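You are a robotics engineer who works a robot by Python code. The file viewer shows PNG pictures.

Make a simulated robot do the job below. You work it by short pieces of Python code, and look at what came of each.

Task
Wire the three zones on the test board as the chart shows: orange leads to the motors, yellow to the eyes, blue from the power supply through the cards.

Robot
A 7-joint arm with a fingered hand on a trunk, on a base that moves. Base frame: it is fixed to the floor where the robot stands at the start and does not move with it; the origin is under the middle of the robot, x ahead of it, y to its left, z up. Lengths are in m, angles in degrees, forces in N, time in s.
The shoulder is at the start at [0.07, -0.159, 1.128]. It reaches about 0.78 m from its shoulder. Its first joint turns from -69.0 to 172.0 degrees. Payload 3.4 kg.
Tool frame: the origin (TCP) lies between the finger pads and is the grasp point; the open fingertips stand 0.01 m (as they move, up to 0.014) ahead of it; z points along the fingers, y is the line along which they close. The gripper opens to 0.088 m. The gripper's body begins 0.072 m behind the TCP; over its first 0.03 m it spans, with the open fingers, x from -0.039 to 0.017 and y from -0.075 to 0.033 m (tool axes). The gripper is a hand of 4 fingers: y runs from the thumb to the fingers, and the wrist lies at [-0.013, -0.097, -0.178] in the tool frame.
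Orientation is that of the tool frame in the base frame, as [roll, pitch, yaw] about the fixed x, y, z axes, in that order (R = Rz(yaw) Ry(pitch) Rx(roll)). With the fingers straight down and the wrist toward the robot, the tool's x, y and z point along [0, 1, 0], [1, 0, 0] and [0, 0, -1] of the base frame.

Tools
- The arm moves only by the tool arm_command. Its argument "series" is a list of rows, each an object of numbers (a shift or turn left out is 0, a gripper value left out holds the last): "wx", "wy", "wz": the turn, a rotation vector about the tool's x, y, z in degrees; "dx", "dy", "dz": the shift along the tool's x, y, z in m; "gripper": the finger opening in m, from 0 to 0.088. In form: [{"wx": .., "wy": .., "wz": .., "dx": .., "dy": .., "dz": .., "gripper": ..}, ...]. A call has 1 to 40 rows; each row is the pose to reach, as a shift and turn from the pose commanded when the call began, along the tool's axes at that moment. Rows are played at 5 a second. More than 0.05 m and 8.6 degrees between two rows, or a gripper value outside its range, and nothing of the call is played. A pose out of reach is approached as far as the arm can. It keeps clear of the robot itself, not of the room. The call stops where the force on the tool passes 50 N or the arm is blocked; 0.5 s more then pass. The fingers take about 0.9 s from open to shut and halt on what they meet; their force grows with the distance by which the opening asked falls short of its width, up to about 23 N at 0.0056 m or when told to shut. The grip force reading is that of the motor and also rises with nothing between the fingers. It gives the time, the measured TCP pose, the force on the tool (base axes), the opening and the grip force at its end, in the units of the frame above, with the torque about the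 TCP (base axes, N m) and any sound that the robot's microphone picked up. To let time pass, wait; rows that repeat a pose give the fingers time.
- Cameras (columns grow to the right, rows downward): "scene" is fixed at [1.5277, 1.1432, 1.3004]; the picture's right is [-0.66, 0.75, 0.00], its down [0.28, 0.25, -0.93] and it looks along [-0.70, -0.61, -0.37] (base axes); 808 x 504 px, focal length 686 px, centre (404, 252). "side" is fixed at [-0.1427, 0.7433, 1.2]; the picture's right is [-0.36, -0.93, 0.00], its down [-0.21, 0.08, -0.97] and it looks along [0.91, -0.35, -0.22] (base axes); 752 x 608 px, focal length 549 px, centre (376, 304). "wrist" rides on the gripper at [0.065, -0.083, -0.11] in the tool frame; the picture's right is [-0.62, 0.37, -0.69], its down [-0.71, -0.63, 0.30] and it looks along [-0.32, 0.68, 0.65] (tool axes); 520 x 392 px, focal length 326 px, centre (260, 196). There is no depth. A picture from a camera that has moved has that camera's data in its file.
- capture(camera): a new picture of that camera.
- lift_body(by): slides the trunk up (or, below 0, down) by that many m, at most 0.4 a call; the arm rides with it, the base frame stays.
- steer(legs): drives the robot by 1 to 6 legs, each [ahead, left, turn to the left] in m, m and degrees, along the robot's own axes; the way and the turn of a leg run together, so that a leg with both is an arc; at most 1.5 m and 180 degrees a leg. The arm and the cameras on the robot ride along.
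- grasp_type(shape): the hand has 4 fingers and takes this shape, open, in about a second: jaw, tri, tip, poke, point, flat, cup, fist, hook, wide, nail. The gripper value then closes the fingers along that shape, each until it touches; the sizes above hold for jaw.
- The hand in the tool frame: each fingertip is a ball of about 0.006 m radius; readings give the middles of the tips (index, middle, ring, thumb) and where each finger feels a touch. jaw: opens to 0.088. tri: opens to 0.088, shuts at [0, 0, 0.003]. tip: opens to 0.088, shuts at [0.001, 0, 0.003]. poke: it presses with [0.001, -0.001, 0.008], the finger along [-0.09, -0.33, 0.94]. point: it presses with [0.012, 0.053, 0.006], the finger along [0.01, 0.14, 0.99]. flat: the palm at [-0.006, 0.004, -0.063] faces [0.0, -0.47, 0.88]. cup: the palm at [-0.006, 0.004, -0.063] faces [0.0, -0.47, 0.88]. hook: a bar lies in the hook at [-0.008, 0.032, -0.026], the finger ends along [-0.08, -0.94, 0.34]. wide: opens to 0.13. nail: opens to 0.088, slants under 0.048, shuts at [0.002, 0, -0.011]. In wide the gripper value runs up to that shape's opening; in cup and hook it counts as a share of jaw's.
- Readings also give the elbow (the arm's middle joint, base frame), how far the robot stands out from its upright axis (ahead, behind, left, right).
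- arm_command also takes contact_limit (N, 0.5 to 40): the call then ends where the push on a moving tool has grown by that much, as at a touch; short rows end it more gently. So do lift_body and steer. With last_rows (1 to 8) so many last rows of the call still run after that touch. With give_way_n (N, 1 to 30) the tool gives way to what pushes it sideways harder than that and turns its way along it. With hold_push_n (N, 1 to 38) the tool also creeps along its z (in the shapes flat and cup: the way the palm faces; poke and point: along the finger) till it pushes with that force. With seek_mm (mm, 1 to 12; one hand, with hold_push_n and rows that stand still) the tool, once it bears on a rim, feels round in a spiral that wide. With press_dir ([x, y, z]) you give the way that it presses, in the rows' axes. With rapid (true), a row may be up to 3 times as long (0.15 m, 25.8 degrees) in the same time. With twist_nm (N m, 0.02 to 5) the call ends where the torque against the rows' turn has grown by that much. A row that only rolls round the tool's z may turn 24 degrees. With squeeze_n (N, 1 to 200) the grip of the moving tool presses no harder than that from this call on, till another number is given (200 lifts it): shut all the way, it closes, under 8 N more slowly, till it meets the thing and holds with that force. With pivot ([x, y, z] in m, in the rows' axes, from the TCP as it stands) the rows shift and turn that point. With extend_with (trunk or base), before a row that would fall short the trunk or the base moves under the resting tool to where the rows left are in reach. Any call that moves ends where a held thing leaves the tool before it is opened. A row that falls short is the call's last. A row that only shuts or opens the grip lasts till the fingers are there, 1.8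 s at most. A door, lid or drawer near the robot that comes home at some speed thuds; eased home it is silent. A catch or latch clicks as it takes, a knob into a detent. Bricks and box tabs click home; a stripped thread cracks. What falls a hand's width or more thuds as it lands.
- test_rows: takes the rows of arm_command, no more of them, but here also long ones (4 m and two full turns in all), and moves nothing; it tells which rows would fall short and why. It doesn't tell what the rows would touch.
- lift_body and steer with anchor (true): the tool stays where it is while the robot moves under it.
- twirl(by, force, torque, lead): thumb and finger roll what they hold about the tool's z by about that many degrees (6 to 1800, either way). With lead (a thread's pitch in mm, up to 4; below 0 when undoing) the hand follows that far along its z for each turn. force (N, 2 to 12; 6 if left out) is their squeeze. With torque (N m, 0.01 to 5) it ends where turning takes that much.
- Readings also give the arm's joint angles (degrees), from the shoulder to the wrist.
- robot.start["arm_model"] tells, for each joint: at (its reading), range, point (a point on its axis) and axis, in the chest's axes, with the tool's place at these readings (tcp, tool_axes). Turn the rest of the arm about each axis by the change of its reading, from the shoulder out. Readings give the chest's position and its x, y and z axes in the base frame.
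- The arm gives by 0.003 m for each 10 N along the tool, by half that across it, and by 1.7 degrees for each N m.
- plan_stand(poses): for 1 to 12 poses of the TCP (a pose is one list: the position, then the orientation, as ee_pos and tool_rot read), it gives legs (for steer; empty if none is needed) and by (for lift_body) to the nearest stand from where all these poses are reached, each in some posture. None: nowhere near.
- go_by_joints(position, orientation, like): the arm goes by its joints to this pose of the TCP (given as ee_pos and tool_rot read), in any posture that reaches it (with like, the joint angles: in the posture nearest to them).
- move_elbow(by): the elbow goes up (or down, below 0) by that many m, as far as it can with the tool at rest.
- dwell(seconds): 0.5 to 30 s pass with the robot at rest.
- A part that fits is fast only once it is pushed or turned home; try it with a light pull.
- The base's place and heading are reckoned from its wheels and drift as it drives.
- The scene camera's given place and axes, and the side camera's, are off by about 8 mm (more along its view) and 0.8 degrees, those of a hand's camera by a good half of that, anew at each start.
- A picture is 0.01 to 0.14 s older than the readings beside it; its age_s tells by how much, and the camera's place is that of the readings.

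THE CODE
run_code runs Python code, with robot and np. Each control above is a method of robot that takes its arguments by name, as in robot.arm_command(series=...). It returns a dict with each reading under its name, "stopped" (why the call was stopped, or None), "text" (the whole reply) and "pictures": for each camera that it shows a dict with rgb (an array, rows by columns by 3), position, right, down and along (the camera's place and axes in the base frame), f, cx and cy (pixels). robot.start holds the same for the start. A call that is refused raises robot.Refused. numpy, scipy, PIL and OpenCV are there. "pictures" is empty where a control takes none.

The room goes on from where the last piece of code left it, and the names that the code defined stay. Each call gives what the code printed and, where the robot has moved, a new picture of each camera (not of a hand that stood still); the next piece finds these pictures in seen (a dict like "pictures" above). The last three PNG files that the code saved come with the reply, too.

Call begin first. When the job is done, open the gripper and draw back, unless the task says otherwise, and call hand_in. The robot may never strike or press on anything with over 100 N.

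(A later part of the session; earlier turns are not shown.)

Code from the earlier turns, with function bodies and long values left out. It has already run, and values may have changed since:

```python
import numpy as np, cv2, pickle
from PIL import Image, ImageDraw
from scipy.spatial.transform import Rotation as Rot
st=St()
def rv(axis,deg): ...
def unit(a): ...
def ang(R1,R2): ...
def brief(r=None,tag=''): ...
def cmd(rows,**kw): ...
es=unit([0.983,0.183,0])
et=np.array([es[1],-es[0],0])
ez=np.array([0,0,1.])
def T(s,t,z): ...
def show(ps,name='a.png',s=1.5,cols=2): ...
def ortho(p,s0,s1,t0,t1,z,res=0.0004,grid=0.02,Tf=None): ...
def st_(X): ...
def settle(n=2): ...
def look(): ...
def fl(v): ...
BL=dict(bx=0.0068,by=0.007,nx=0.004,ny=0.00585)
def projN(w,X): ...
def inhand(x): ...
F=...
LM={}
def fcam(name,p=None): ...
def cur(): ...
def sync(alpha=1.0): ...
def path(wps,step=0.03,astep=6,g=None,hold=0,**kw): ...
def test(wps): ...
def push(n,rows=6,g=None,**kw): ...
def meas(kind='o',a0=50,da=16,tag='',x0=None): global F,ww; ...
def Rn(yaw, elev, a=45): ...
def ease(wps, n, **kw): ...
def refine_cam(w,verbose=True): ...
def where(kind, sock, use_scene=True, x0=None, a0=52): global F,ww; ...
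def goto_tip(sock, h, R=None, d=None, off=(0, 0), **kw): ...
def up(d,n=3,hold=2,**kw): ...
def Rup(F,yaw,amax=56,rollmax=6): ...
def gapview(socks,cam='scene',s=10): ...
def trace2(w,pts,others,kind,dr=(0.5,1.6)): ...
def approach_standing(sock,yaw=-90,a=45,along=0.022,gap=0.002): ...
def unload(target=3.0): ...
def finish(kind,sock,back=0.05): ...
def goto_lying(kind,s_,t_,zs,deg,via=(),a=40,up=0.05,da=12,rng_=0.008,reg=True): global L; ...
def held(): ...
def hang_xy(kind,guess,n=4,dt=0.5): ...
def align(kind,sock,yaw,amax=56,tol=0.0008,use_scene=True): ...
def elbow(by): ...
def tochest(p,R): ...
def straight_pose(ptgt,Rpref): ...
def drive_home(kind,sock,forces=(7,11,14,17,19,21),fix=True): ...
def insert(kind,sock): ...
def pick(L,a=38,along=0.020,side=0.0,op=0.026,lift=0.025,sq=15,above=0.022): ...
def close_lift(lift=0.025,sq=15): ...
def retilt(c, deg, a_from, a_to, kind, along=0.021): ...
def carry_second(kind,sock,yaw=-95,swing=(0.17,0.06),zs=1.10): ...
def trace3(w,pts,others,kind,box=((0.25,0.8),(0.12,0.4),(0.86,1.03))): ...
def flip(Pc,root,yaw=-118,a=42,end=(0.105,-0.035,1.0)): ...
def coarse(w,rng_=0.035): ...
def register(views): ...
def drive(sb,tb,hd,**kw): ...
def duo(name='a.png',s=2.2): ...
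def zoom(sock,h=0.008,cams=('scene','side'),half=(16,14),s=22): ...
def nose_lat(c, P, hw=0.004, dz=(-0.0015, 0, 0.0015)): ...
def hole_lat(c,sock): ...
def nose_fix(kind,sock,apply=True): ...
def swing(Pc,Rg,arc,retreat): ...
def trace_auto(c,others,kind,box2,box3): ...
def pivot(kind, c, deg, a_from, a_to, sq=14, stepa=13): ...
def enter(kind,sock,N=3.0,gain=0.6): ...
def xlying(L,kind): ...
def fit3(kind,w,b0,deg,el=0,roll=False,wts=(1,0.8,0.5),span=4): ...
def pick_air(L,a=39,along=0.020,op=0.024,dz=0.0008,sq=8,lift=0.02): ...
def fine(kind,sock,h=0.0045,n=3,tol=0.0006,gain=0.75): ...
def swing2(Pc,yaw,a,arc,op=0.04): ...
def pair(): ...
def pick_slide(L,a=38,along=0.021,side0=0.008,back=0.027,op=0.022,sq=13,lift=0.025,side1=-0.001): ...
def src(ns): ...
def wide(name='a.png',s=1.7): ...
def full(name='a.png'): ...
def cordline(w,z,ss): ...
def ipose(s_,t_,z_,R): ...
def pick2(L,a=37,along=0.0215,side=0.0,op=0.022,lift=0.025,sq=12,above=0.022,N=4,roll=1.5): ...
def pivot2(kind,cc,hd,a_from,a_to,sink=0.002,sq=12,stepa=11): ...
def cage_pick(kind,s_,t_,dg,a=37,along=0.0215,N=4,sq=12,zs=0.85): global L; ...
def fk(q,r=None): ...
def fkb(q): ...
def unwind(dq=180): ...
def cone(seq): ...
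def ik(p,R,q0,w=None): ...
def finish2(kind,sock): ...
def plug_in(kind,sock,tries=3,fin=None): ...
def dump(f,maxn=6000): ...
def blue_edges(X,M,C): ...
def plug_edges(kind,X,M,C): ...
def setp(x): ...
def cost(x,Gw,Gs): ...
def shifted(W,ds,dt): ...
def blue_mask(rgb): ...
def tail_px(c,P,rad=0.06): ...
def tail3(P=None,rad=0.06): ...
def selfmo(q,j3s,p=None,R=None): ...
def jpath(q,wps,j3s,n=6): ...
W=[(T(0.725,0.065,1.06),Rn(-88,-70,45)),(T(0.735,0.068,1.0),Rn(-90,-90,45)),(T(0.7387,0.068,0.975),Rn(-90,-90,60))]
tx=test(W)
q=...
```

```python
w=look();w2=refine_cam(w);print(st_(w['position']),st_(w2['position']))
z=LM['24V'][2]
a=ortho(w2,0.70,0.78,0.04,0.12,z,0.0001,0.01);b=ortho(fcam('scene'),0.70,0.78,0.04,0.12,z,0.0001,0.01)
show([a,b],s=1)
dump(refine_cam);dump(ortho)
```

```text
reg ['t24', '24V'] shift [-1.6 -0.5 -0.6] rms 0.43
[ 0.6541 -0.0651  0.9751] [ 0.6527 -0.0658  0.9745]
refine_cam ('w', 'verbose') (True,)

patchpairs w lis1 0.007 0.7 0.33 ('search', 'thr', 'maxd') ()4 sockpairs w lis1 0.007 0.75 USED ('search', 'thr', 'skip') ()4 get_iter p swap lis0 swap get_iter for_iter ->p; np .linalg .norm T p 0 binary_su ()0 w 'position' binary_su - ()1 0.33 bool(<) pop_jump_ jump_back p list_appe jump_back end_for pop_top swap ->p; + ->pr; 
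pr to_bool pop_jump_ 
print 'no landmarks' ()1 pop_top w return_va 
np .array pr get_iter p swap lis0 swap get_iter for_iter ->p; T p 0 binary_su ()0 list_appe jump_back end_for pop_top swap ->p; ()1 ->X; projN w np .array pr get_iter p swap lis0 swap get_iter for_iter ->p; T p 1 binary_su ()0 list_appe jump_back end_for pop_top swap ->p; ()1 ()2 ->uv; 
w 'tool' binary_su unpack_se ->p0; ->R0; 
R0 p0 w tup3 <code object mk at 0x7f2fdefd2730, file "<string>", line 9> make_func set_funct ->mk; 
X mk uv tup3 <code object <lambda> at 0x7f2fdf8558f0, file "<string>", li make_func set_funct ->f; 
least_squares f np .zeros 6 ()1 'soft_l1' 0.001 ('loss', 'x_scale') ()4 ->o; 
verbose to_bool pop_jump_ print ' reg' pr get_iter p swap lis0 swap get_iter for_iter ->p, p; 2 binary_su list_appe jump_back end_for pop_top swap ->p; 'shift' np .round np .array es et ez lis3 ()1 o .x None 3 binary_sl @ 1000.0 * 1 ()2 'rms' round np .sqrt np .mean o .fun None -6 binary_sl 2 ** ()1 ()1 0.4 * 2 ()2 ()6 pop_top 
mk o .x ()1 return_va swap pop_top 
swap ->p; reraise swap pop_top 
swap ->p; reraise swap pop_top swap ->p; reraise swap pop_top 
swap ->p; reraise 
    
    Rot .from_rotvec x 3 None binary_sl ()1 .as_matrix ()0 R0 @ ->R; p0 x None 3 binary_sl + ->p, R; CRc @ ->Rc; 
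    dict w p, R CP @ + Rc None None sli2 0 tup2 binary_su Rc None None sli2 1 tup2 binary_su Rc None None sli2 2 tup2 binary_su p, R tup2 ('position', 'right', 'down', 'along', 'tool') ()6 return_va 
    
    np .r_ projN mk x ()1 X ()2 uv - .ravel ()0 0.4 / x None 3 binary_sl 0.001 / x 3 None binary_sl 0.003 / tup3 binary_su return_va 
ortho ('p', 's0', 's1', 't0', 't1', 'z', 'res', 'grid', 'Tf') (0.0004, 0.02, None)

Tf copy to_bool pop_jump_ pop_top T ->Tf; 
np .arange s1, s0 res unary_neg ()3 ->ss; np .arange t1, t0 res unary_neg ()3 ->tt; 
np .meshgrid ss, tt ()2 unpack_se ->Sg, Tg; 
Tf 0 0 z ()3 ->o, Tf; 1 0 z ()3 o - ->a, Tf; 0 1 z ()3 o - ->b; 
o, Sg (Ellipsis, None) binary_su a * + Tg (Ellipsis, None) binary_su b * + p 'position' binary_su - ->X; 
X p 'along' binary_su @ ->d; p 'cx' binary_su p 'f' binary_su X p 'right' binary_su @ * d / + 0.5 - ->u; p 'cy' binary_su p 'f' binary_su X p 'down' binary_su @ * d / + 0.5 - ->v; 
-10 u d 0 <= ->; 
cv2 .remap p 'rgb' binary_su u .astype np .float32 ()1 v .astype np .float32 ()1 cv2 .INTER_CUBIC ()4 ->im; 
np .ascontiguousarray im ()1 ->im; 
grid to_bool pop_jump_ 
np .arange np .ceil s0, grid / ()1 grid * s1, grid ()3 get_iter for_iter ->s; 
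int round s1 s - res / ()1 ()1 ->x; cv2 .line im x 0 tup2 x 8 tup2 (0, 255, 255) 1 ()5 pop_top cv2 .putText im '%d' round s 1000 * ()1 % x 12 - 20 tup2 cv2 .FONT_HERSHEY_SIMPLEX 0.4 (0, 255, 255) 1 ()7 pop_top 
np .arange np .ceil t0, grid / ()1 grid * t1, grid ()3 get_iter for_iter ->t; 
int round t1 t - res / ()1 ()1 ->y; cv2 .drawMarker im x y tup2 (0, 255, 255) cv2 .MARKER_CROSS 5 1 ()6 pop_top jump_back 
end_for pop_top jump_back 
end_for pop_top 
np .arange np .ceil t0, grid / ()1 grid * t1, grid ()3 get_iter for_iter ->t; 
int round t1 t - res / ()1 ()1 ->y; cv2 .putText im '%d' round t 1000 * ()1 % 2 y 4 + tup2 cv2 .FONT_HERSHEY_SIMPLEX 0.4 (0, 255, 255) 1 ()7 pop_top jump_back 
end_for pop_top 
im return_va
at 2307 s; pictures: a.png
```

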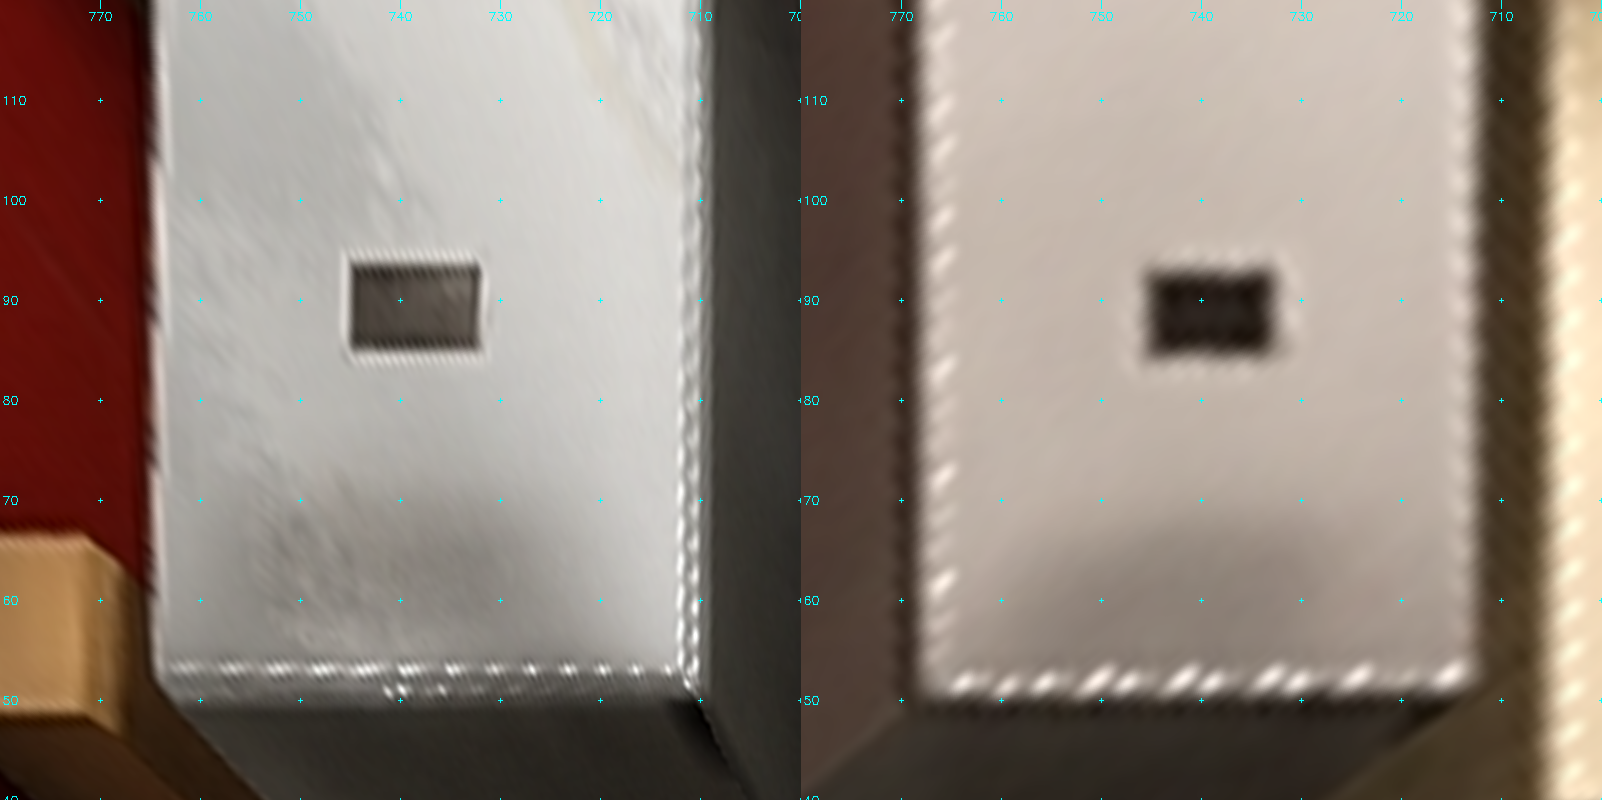

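```python
def nose_pivot(P,a_to=47,N=3.0,yaw=-90):
    a0=F['x'][0];R=Rup(F,yaw,amax=95)
    tx=test([(P+0.004*ez-R@F['tip'],R)])
    if tx!='ok': print(tx);return False
    r=path([(P+0.012*ez-R@F['tip'],R)],step=0.01,astep=4)
    r=path([(P+0.003*ez-R@F['tip'],R)],step=0.004,hold=1,contact_limit=4)
    r=push(N,10);print('stands',r['mean force'],np.round(st_(cur()[0]+cur()[1]@F['tip']),4))
    p,R=cur();c=p+R@np.array([0.001,0,0.0037]);W=[]
    for d in np.linspace(0,a0-a_to,int((a0-a_to)/5)+2)[1:]:
        R2=R@rv([0,1,0],d);W.append((c-R2@np.array([0.001,0,0.0037]),R2))
    for wp in W:
        r=path([wp],astep=2.5,hold=1);print(np.round(r['contact_force'],1),end=' ')
        if r['stopped'] or not held(): return False
    r=settle(3);print(r['mean force']);im=meas('b',a0=a_to,da=20);return True
R=Rup(F,-90,amax=95);R2=R@rv([0,1,0],20);print(np.round(np.array([es,et,ez])@R[:,2],2),np.round(np.array([es,et,ez])@R2[:,2],2))
ok=nose_pivot(T(0.7387,0.068,0.9015));brief();duo('b.png')
```

```text
[ 0.01  0.93 -0.37] [ 0.02  0.74 -0.67]
stands [0.1, 0.23, 1.82] [0.7363 0.0693 0.9014]
[-0.8 -0.2  0.8] [1.1 0.  5.7] [-1.1 -0.3  4.4] [-0.8 -0.4  2.5] [-0.2 -0.1 -0.3] [-0.14, 0.18, -0.37]
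 [70.2 -2.4  3.3 18.2 -1.1  0.8] 75 tip [0.7406 0.0574 0.9063] n s,t,z [ 0.071 -0.392 -0.917]
 p [1.1542, 0.7157, 0.9348] [177.3, 47.1, 102.2] F [0.5, 0.5, 0.2] w 0.005 6.1 q [92, 22, 60, 79, 28, 53, -136]  {'mean force': [-0.14, 0.18, -0.37], 'touch': [[0.0009, 0.0077, 0.0049], None, None, [0.0022, -0.0068, 0.003]]}
at 2319 s; pictures: scene, wrist, side, b.png
```

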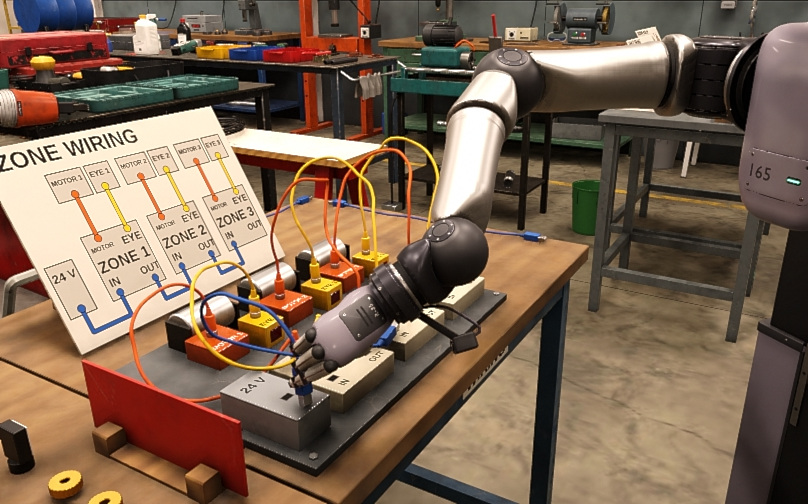

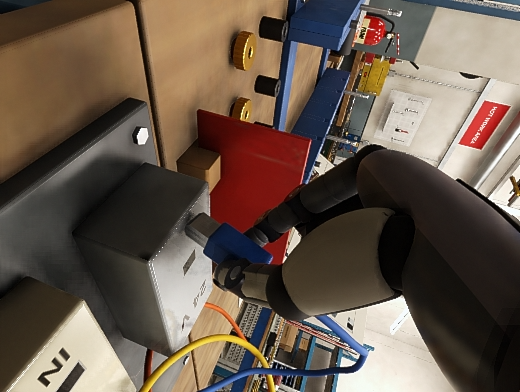

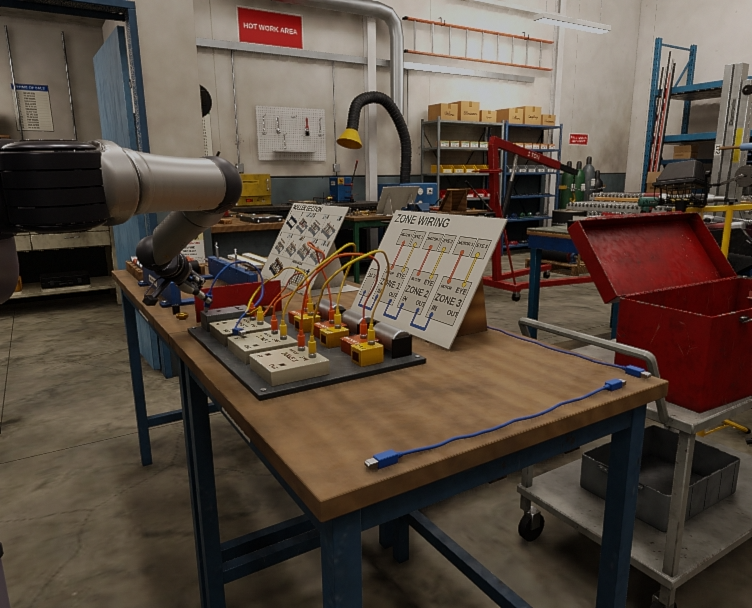

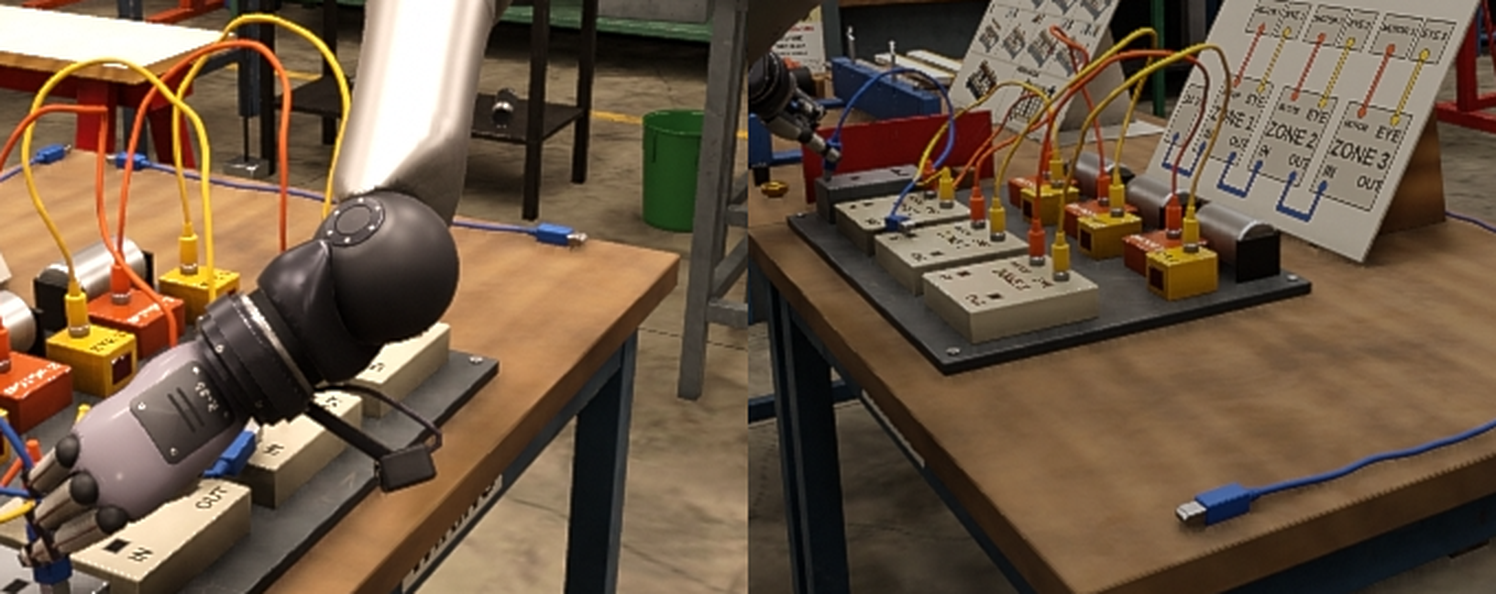

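```python
MT=np.array([np.cross(es,-ez),es,-ez]).T
def Rblue(x=None):
    x=np.array(F['x'] if x is None else x,float);MT=np.array([np.cross(es,-ez),es,-ez]).T
    return MT@inhand(x)[1].T
up(0.012,3,1);im=meas('b',a0=70,x0=F['x'])
Ri=Rblue();print(ang(Ri,Rup(F,-90,amax=95)))
r=path([(T(*LM['24V'])+0.032*ez-Ri@F['tip'],Ri)],step=0.01,astep=4,hold=3);brief()
d=where('b','24V',x0=F['x'],a0=F['x'][0]);Image.fromarray(st.im).save('a.png')
```

```text
[67.6  0.9  3.6 17.2 -1.5  0.6] 73 tip [0.7385 0.0599 0.918 ] n s,t,z [ 0.014 -0.35  -0.937]
3.6321074549243777
 p [1.1605, 0.6978, 0.9648] [177.1, 67.5, 105.2] F [0.9, -0.9, -0.2] w 0.0065 5.3 q [93, 19, 54, 80, 13, 62, -136]  {'mean force': [-0.16, -0.05, -0.07], 'touch': [[0.0015, 0.0082, 0.0045], None, None, [0.0007, -0.0072, 0.0031]]}
 reg ['24V'] shift [-0.1 -0.1 -0.9] rms 0.04
 scene shift [-2.5  1.2] q 0.84
 fit [68.5 -0.5  1.3 17.1 -1.2  0.3] 88 | tip-socket mm [ 2.8 -1.2 31.6] -> [ 4.2  0.6 31.3] | lean s,t [ 1.5 -1.1] | cam z 0.944
at 2323 s; pictures: scene, wrist, side, a.png
```

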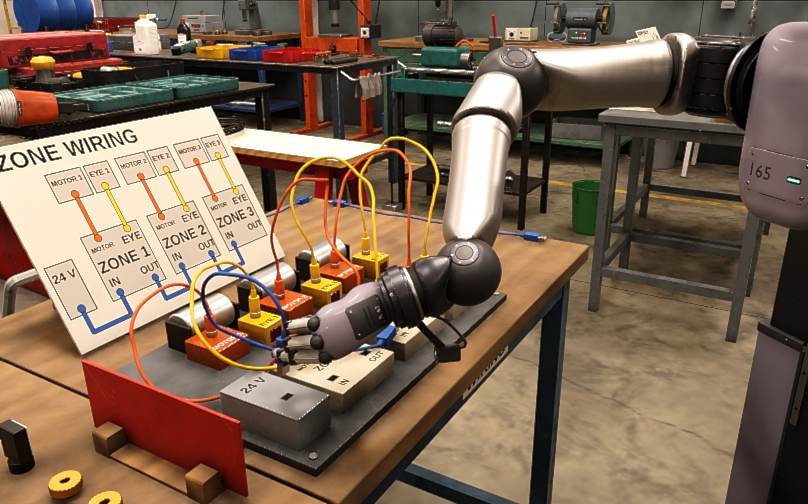

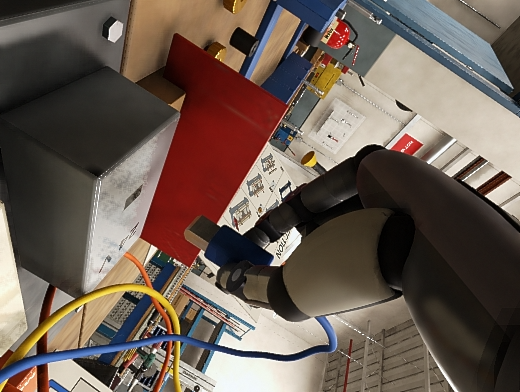

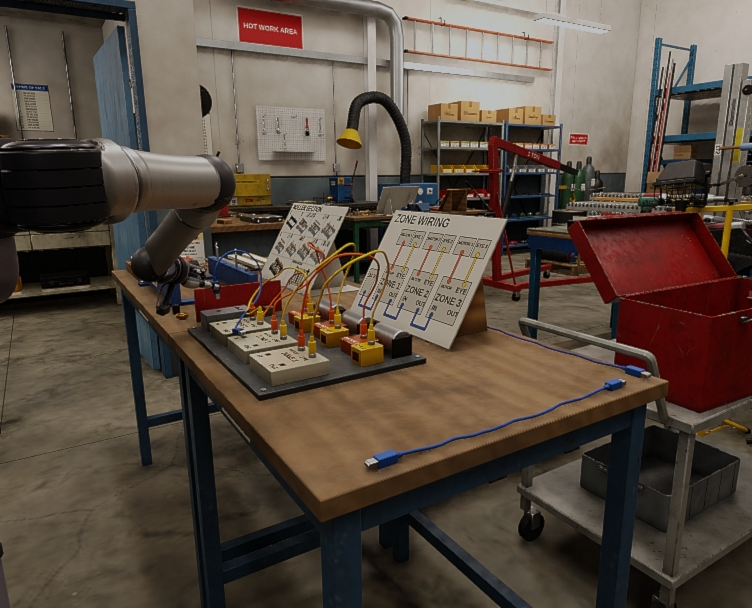

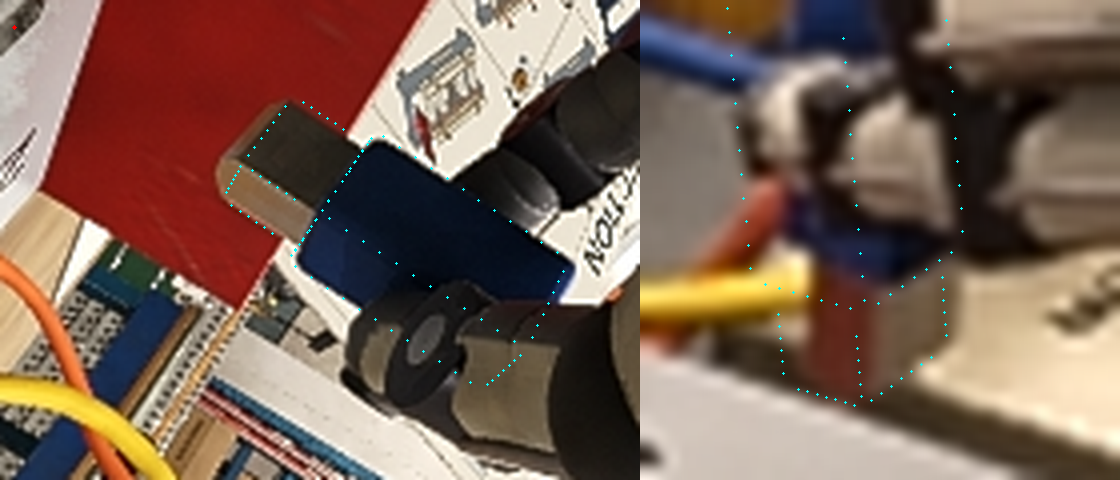

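```python
st.d[:2]=[0.0033,-0.0006];goto_tip('24V',0.008);brief()
def hole_lines(sock,hs=0.0066,ht=0.0044):
    X=T(*LM[sock]);C=[X+a*hs*es+b*ht*et for a,b in((1,1),(1,-1),(-1,-1),(-1,1))];return [[C[i],C[(i+1)%4]] for i in range(4)]
def wview(sock,w=None,half=(0.02,0.016),res=0.00005):
    # the wrist picture, resampled on the upright plane through the socket
    w=w or look();X=T(*LM[sock]);v=unit((X-w['position'])*[1,1,0]);rs=np.cross(v,ez)
    xs=np.arange(-half[0],half[0],res);zs=np.arange(0.008+half[1],0.008-half[1],-res)
    P=X+xs[None,:,None]*rs+zs[:,None,None]*ez;u=projN(w,P.reshape(-1,3)).reshape(len(zs),len(xs),2)-0.5
    im=cv2.remap(w['rgb'],u[...,0].astype(np.float32),u[...,1].astype(np.float32),cv2.INTER_CUBIC)
    im=np.clip(255*(im/255.)**0.7,0,255).astype(np.uint8)
    for x in np.arange(-0.016,0.0161,0.002):
        for z in np.arange(-0.004,0.0201,0.004):
            cv2.circle(im,(int((x+half[0])/res),int((0.008+half[1]-z)/res)),2 if abs(x)<1e-6 or abs(z)<1e-6 else 1,(0,255,255),-1)
    return im,rs
w=look();a,rs=wview('24V',w);b,rs2=wview('24V',fcam('scene'));c,rs3=wview('24V',fcam('side'))
print([np.round([r_@es,r_@et],2) for r_ in(rs,rs2,rs3)])
show([a,b],s=1);Image.fromarray(c).save('b.png')
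```

```text
p [1.1573, 0.6975, 0.94] [178.4, 67.7, 106.3] F [-0.5, -0.4, -0.4] w 0.0065 5.8 q [91, 18, 53, 78, 11, 62, -134]  {'mean force': [0.18, 0.05, -0.17], 'touch': [[0.0012, 0.0069, 0.0039], None, None, [0.0007, -0.0077, 0.0034]]}
[array([-0.81,  0.59]), array([-0.67, -0.74]), array([-0.26,  0.97])]
at 2324 s; pictures: scene, wrist, side, a.png, b.png
```

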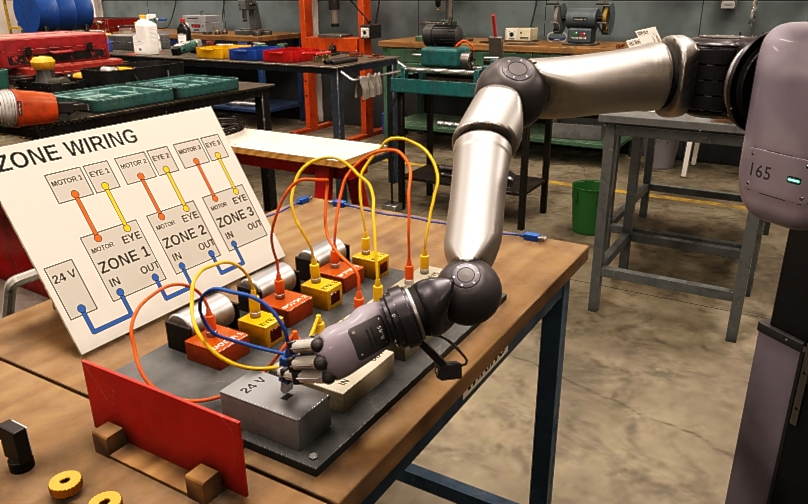

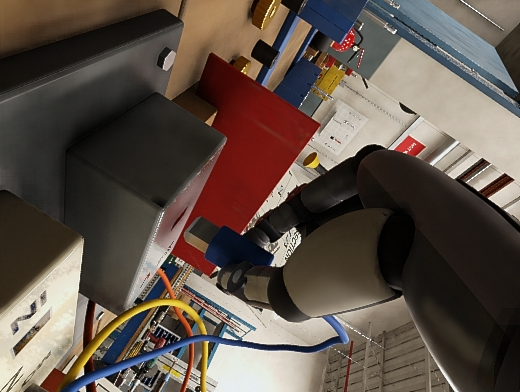

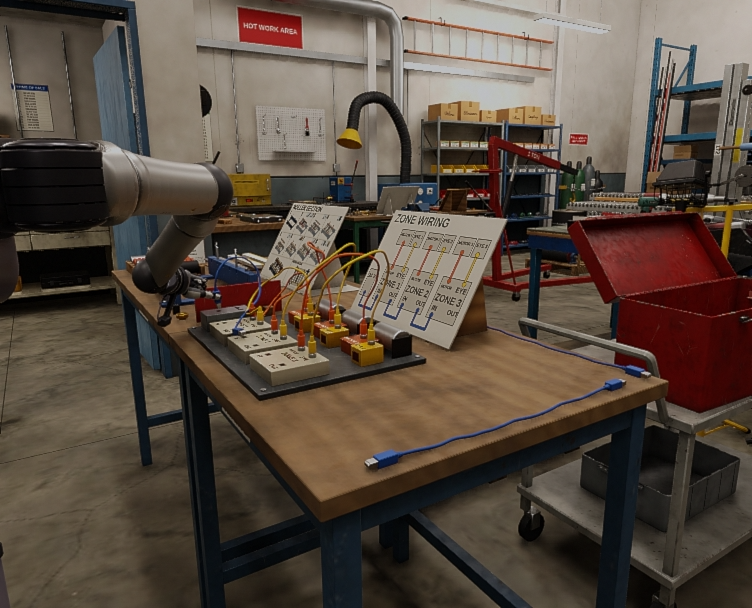

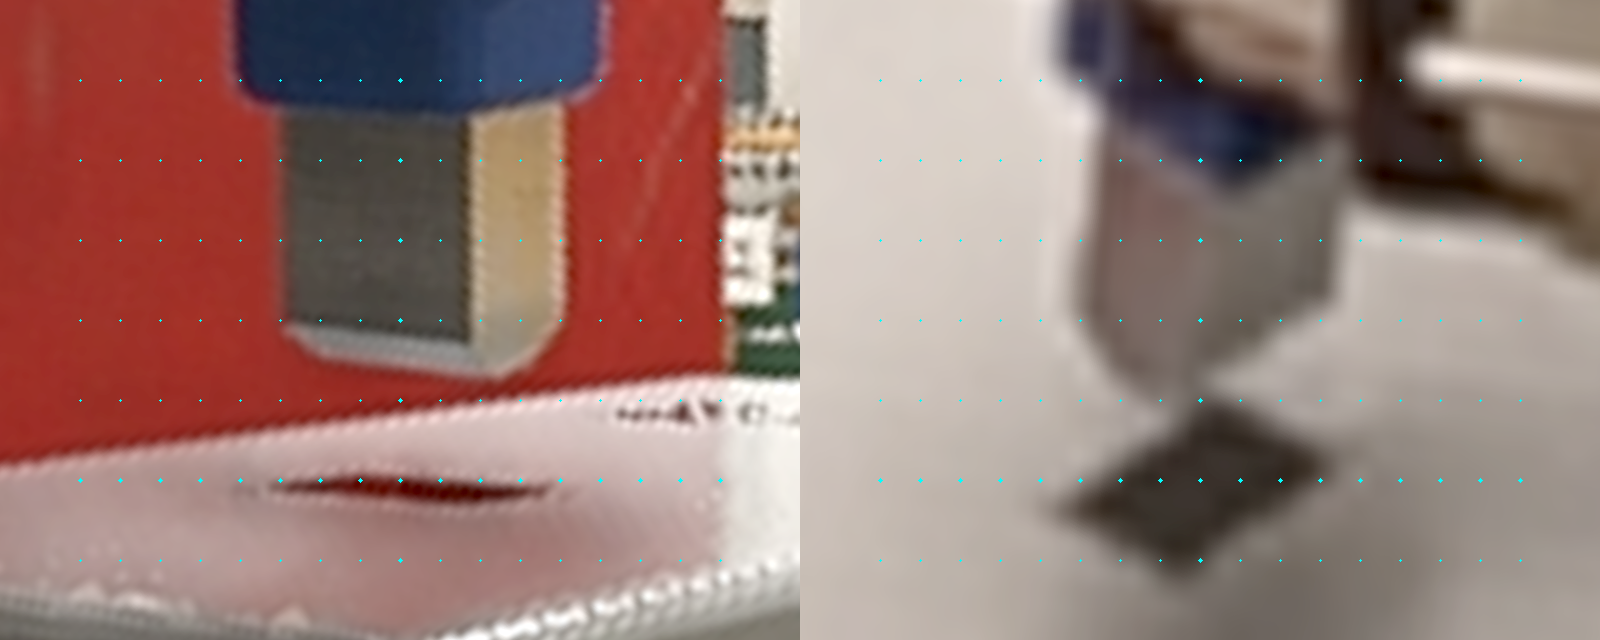

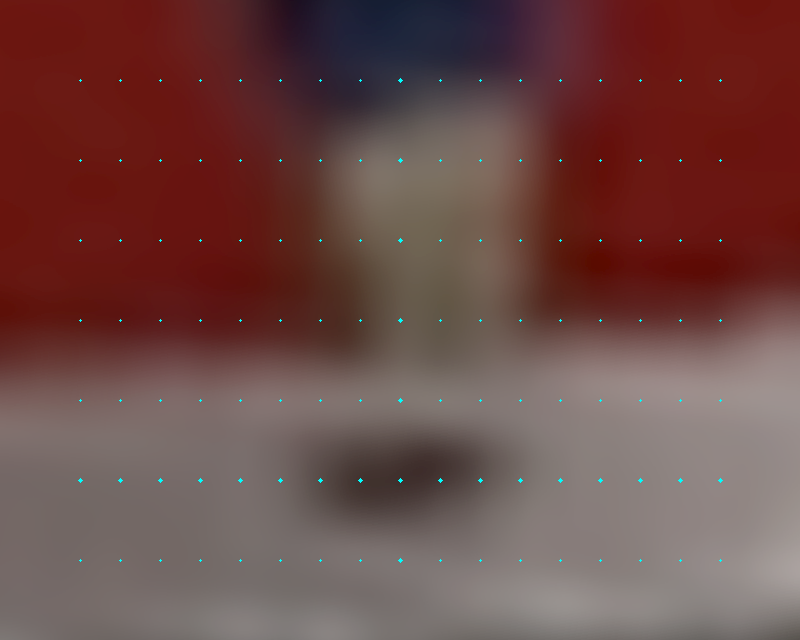

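```python
BL.update(nx=0.004,ny=0.00585,nl=0.011)
def tilt_top(R,ds,dt):
    # turn R so that the plug's top leans by ds, dt degrees more toward +s, +t
    v=ds*es+dt*et
    return R if np.linalg.norm(v)<1e-6 else rv(np.cross(ez,v),np.linalg.norm(v))@R
def views(sock,name='a.png'):
    w=look();a,rs=wview(sock,w);b,rs2=wview(sock,fcam('scene'));show([a,b],name,s=1);return w
st.d[:]=[-0.0008,-0.0002,0.008]
R=tilt_top(cur()[1],1.2,1.6);goto_tip('24V',0.004,R=R);p0=st_(cur()[0])
r=push(3.0,14,squeeze_n=16);print('entry',r.get('mean force'),r.get('heard') or '','moved',np.round((st_(cur()[0])-p0)*1e3,1));brief()
w=views('24V')
```

```text
entry [-0.26, -0.03, 1.79]  moved [ 1.3 -0.7 -3.4]
 p [1.1594, 0.6966, 0.9331] [-179.8, 66.1, 107.9] F [-0.9, 0.4, 2.2] w 0.0058 16.1 q [90, 17, 53, 76, 13, 60, -134]  {'mean force': [-0.26, -0.03, 1.79], 'touch': [[0.0007, 0.0079, 0.003], None, None, [0.0007, -0.0078, 0.0031]]}
at 2328 s; pictures: scene, wrist, side, a.png
```

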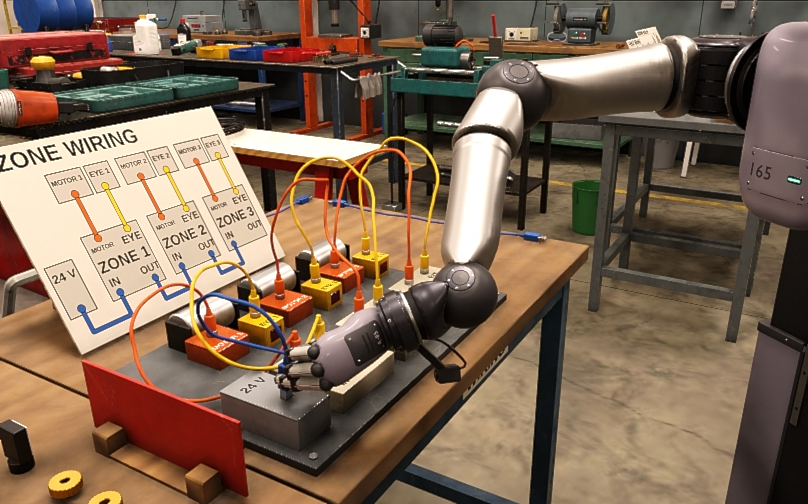

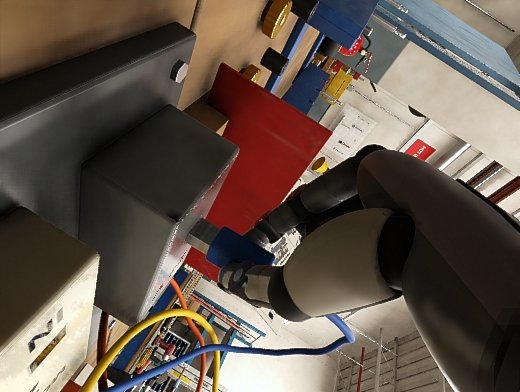

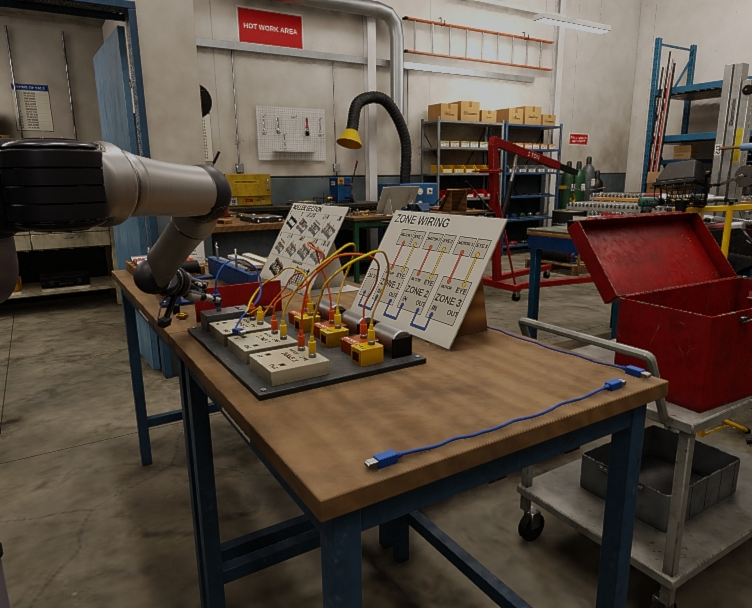

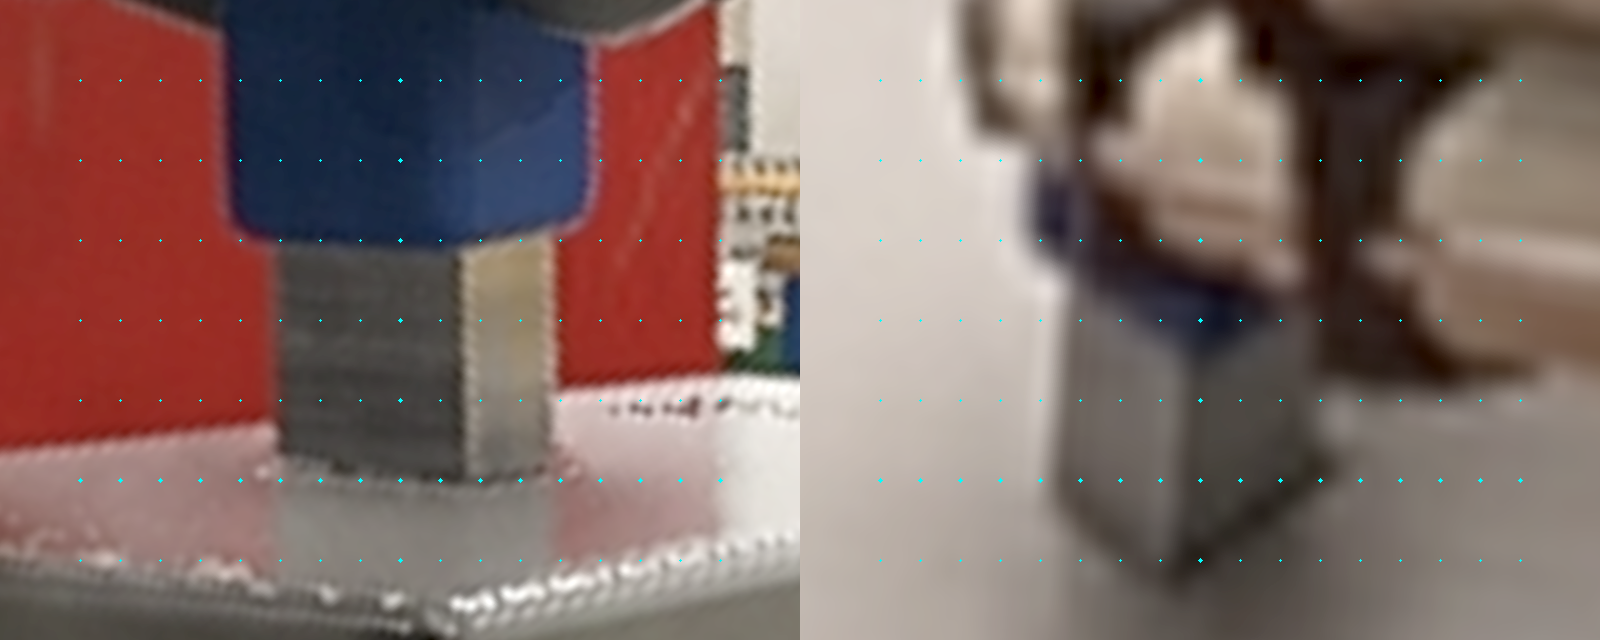

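```python
def press(n,rows=10,shift=(0,0),sq=None):
    p,R=cur();p0=st_(p);v=R.T@(shift[0]*es+shift[1]*et)
    r=cmd([dict(dx=float(v[0]*f),dy=float(v[1]*f),dz=float(v[2]*f)) for f in(0.5,)+(1,)*(rows-1)],hold_push_n=n,press_dir=fl(R.T@-ez),squeeze_n=sq or(20 if n<10 else 40));sync()
    f=np.array([es,et,ez])@r['mean force'];print(n,'N: F',np.round(f,1),'moved',np.round((st_(cur()[0])-p0)*1e3,1),r.get('heard') or '',r['stopped'] or '','grip',r['gripper_force']);return r
ims=[]
for n in(5.5,8):
    r=press(n);w=look();ims+=[wview('24V',w)[0],wview('24V',fcam('scene'))[0]]
    if r['stopped']: break
show(ims,s=0.8,cols=2)
```

```text
5.5 N: F [-0.2 -0.1  3.4] moved [ 0.7  0.9 -4.8]   grip 19.8
8 N: F [-0.2  0.5  5.8] moved [-1.7 -0.7 -2.1]   grip 20.2
at 2332 s; pictures: scene, wrist, side, a.png
```

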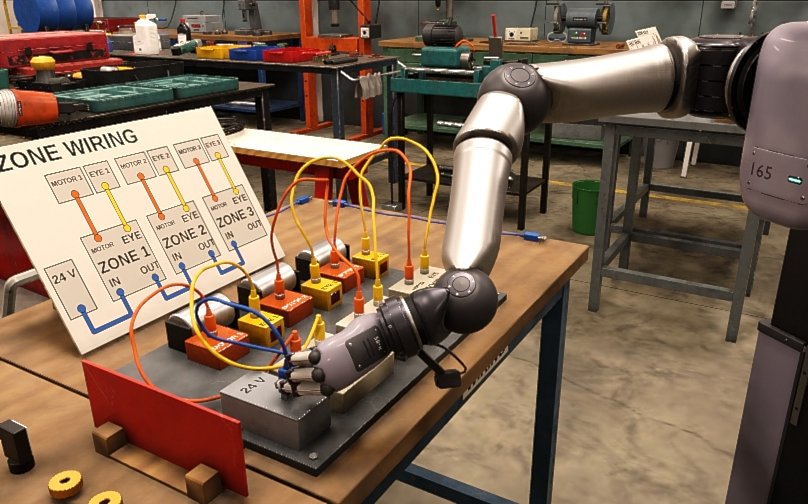

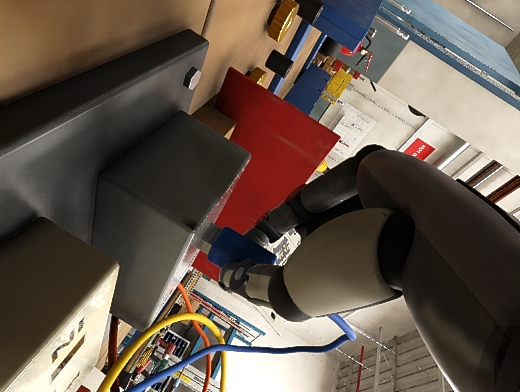

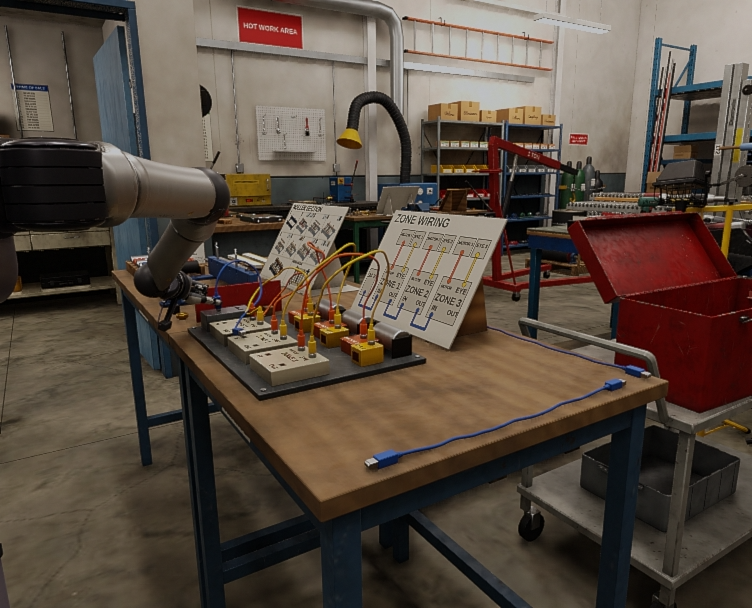

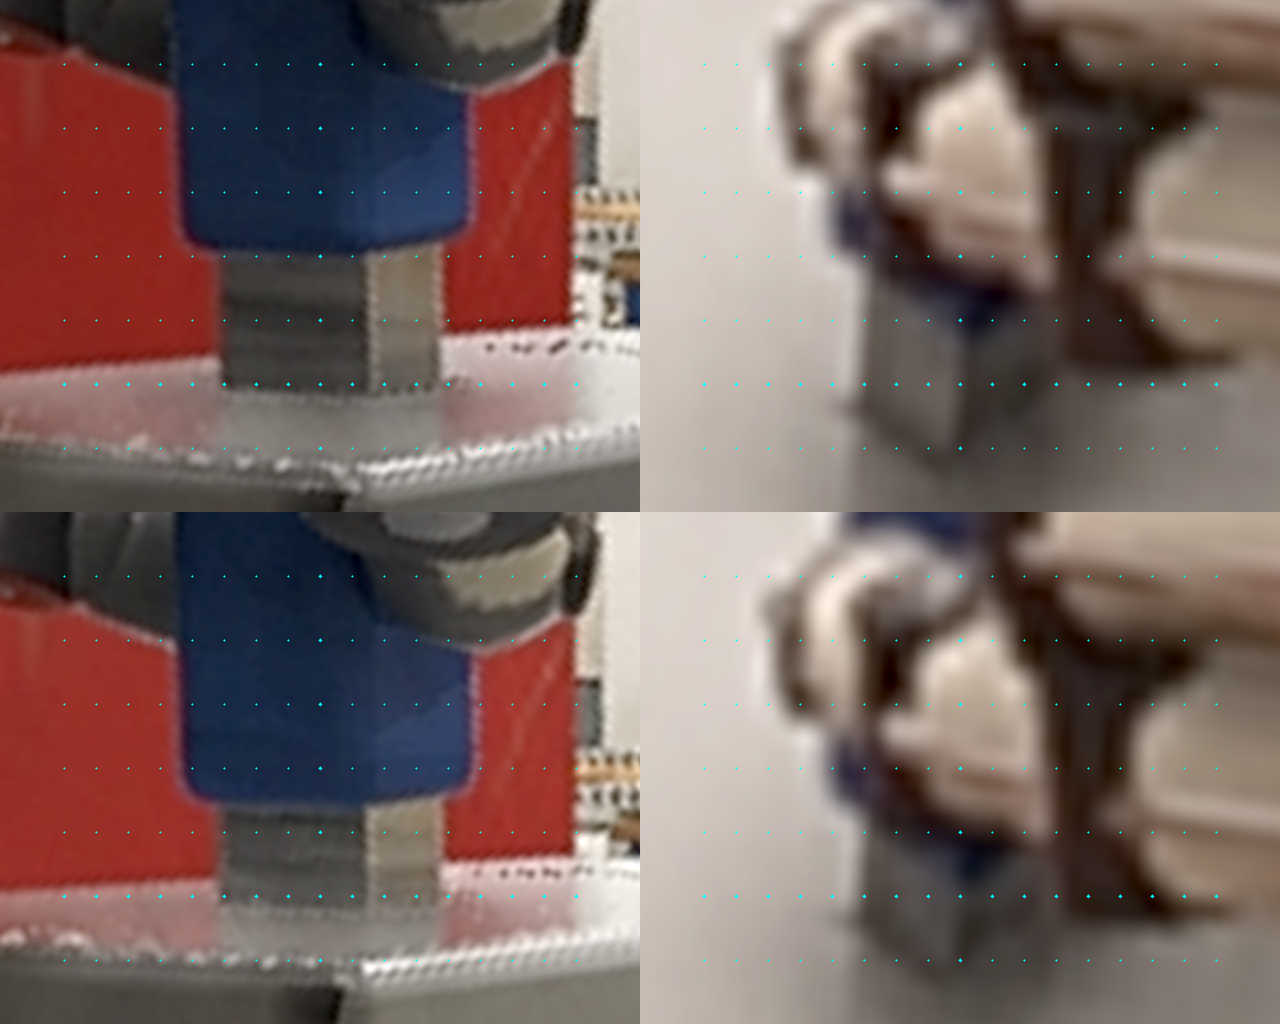

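```python
ims=[]
for n in(11,14):
    r=press(n);w=look();ims+=[wview('24V',w)[0],wview('24V',fcam('scene'))[0]]
    if r['stopped'] or r.get('heard'): break
show(ims,s=0.8,cols=2)
```

```text
11 N: F [-0.5  0.7  9.4] moved [ 0.1 -0.1 -2.7]   grip 22.9
14 N: F [-0.3  1.3 12.4] moved [ 0.9 -0.2 -0.4]   grip 23.4
at 2337 s; pictures: scene, wrist, side, a.png
```

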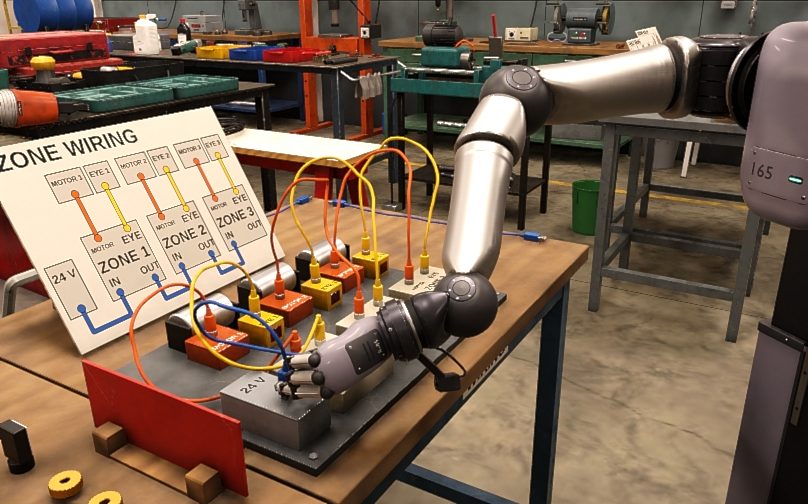

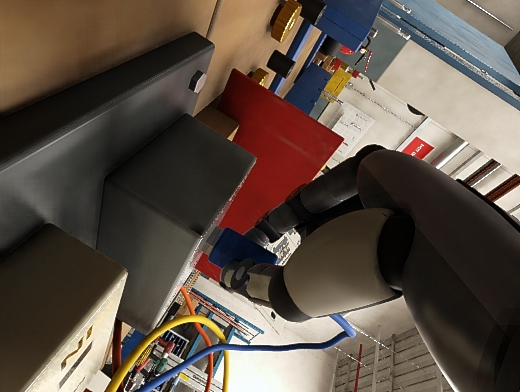

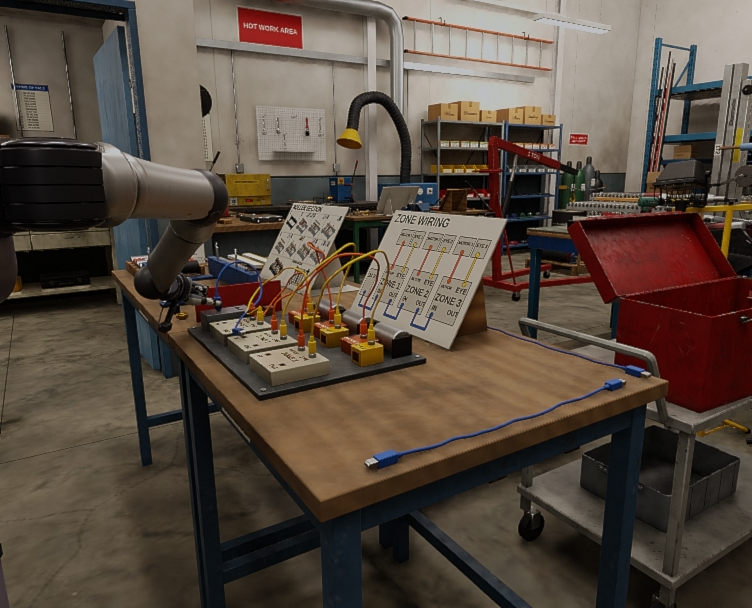

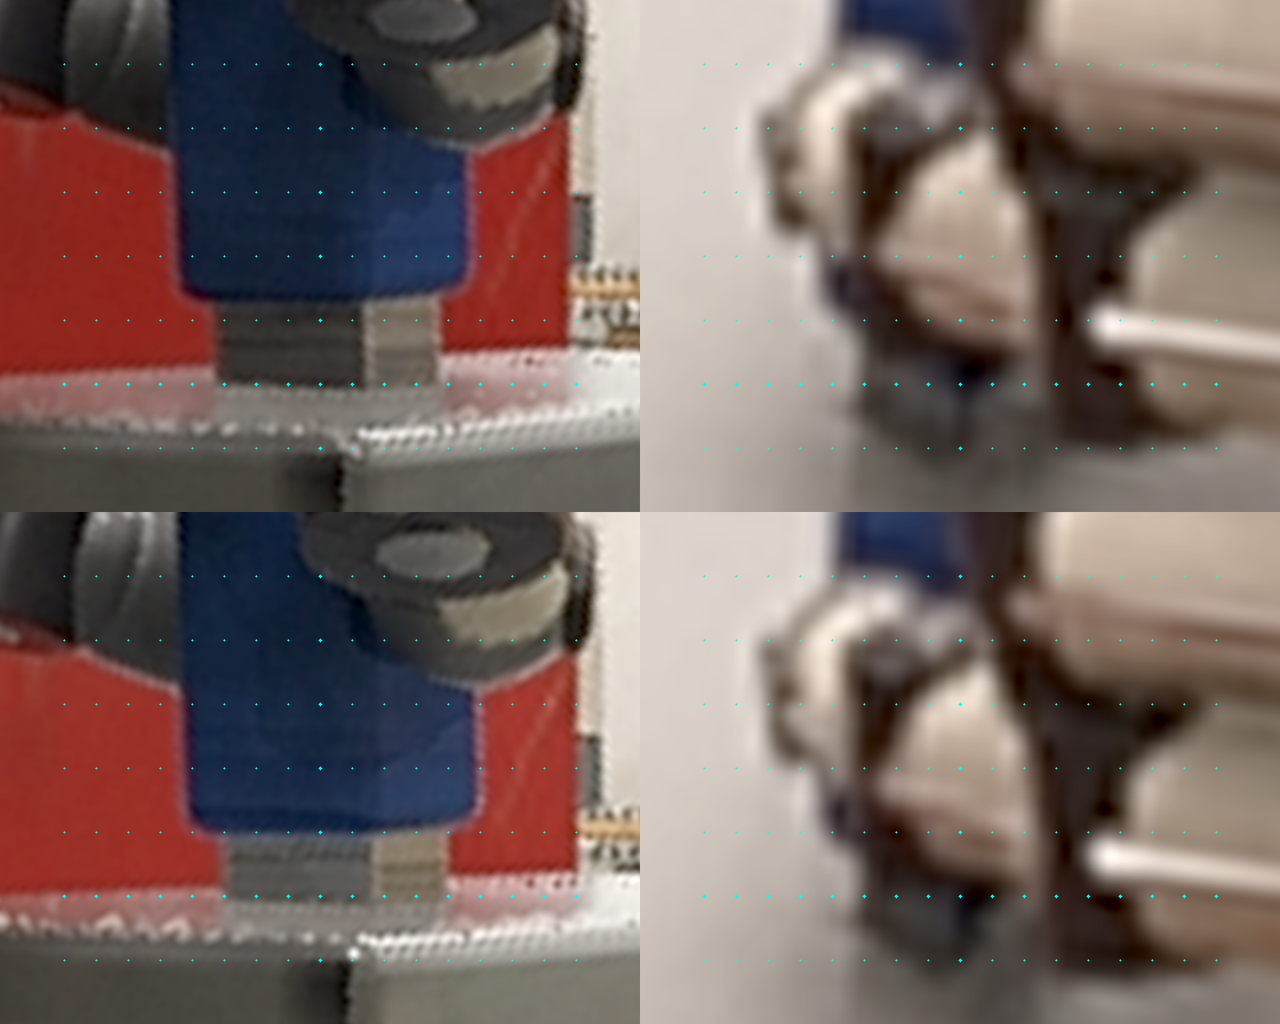

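```python
ims=[]
for n in(17,20):
    r=press(n);w=look();ims+=[wview('24V',w)[0],wview('24V',fcam('scene'))[0]]
    if r['stopped'] or r.get('heard'): break
show(ims,s=0.8,cols=2);brief()
```

```text
17 N: F [-0.8  1.7 14. ] moved [-0.4 -0.  -4.2] snap  grip 22.8
 p [1.159, 0.6966, 0.9189] [179.1, 66.5, 106.7] F [-1.3, -1.8, 15.6] w 0.0048 22.8 q [88, 16, 52, 73, 12, 59, -132]  {'mean force': [-0.38, -1.85, 14.0], 'touch': [[0.0004, 0.008, 0.0042], None, None, [-0.0001, -0.0071, 0.0023]], 'heard': 'snap'}
at 2339 s; pictures: scene, wrist, side, a.png
```

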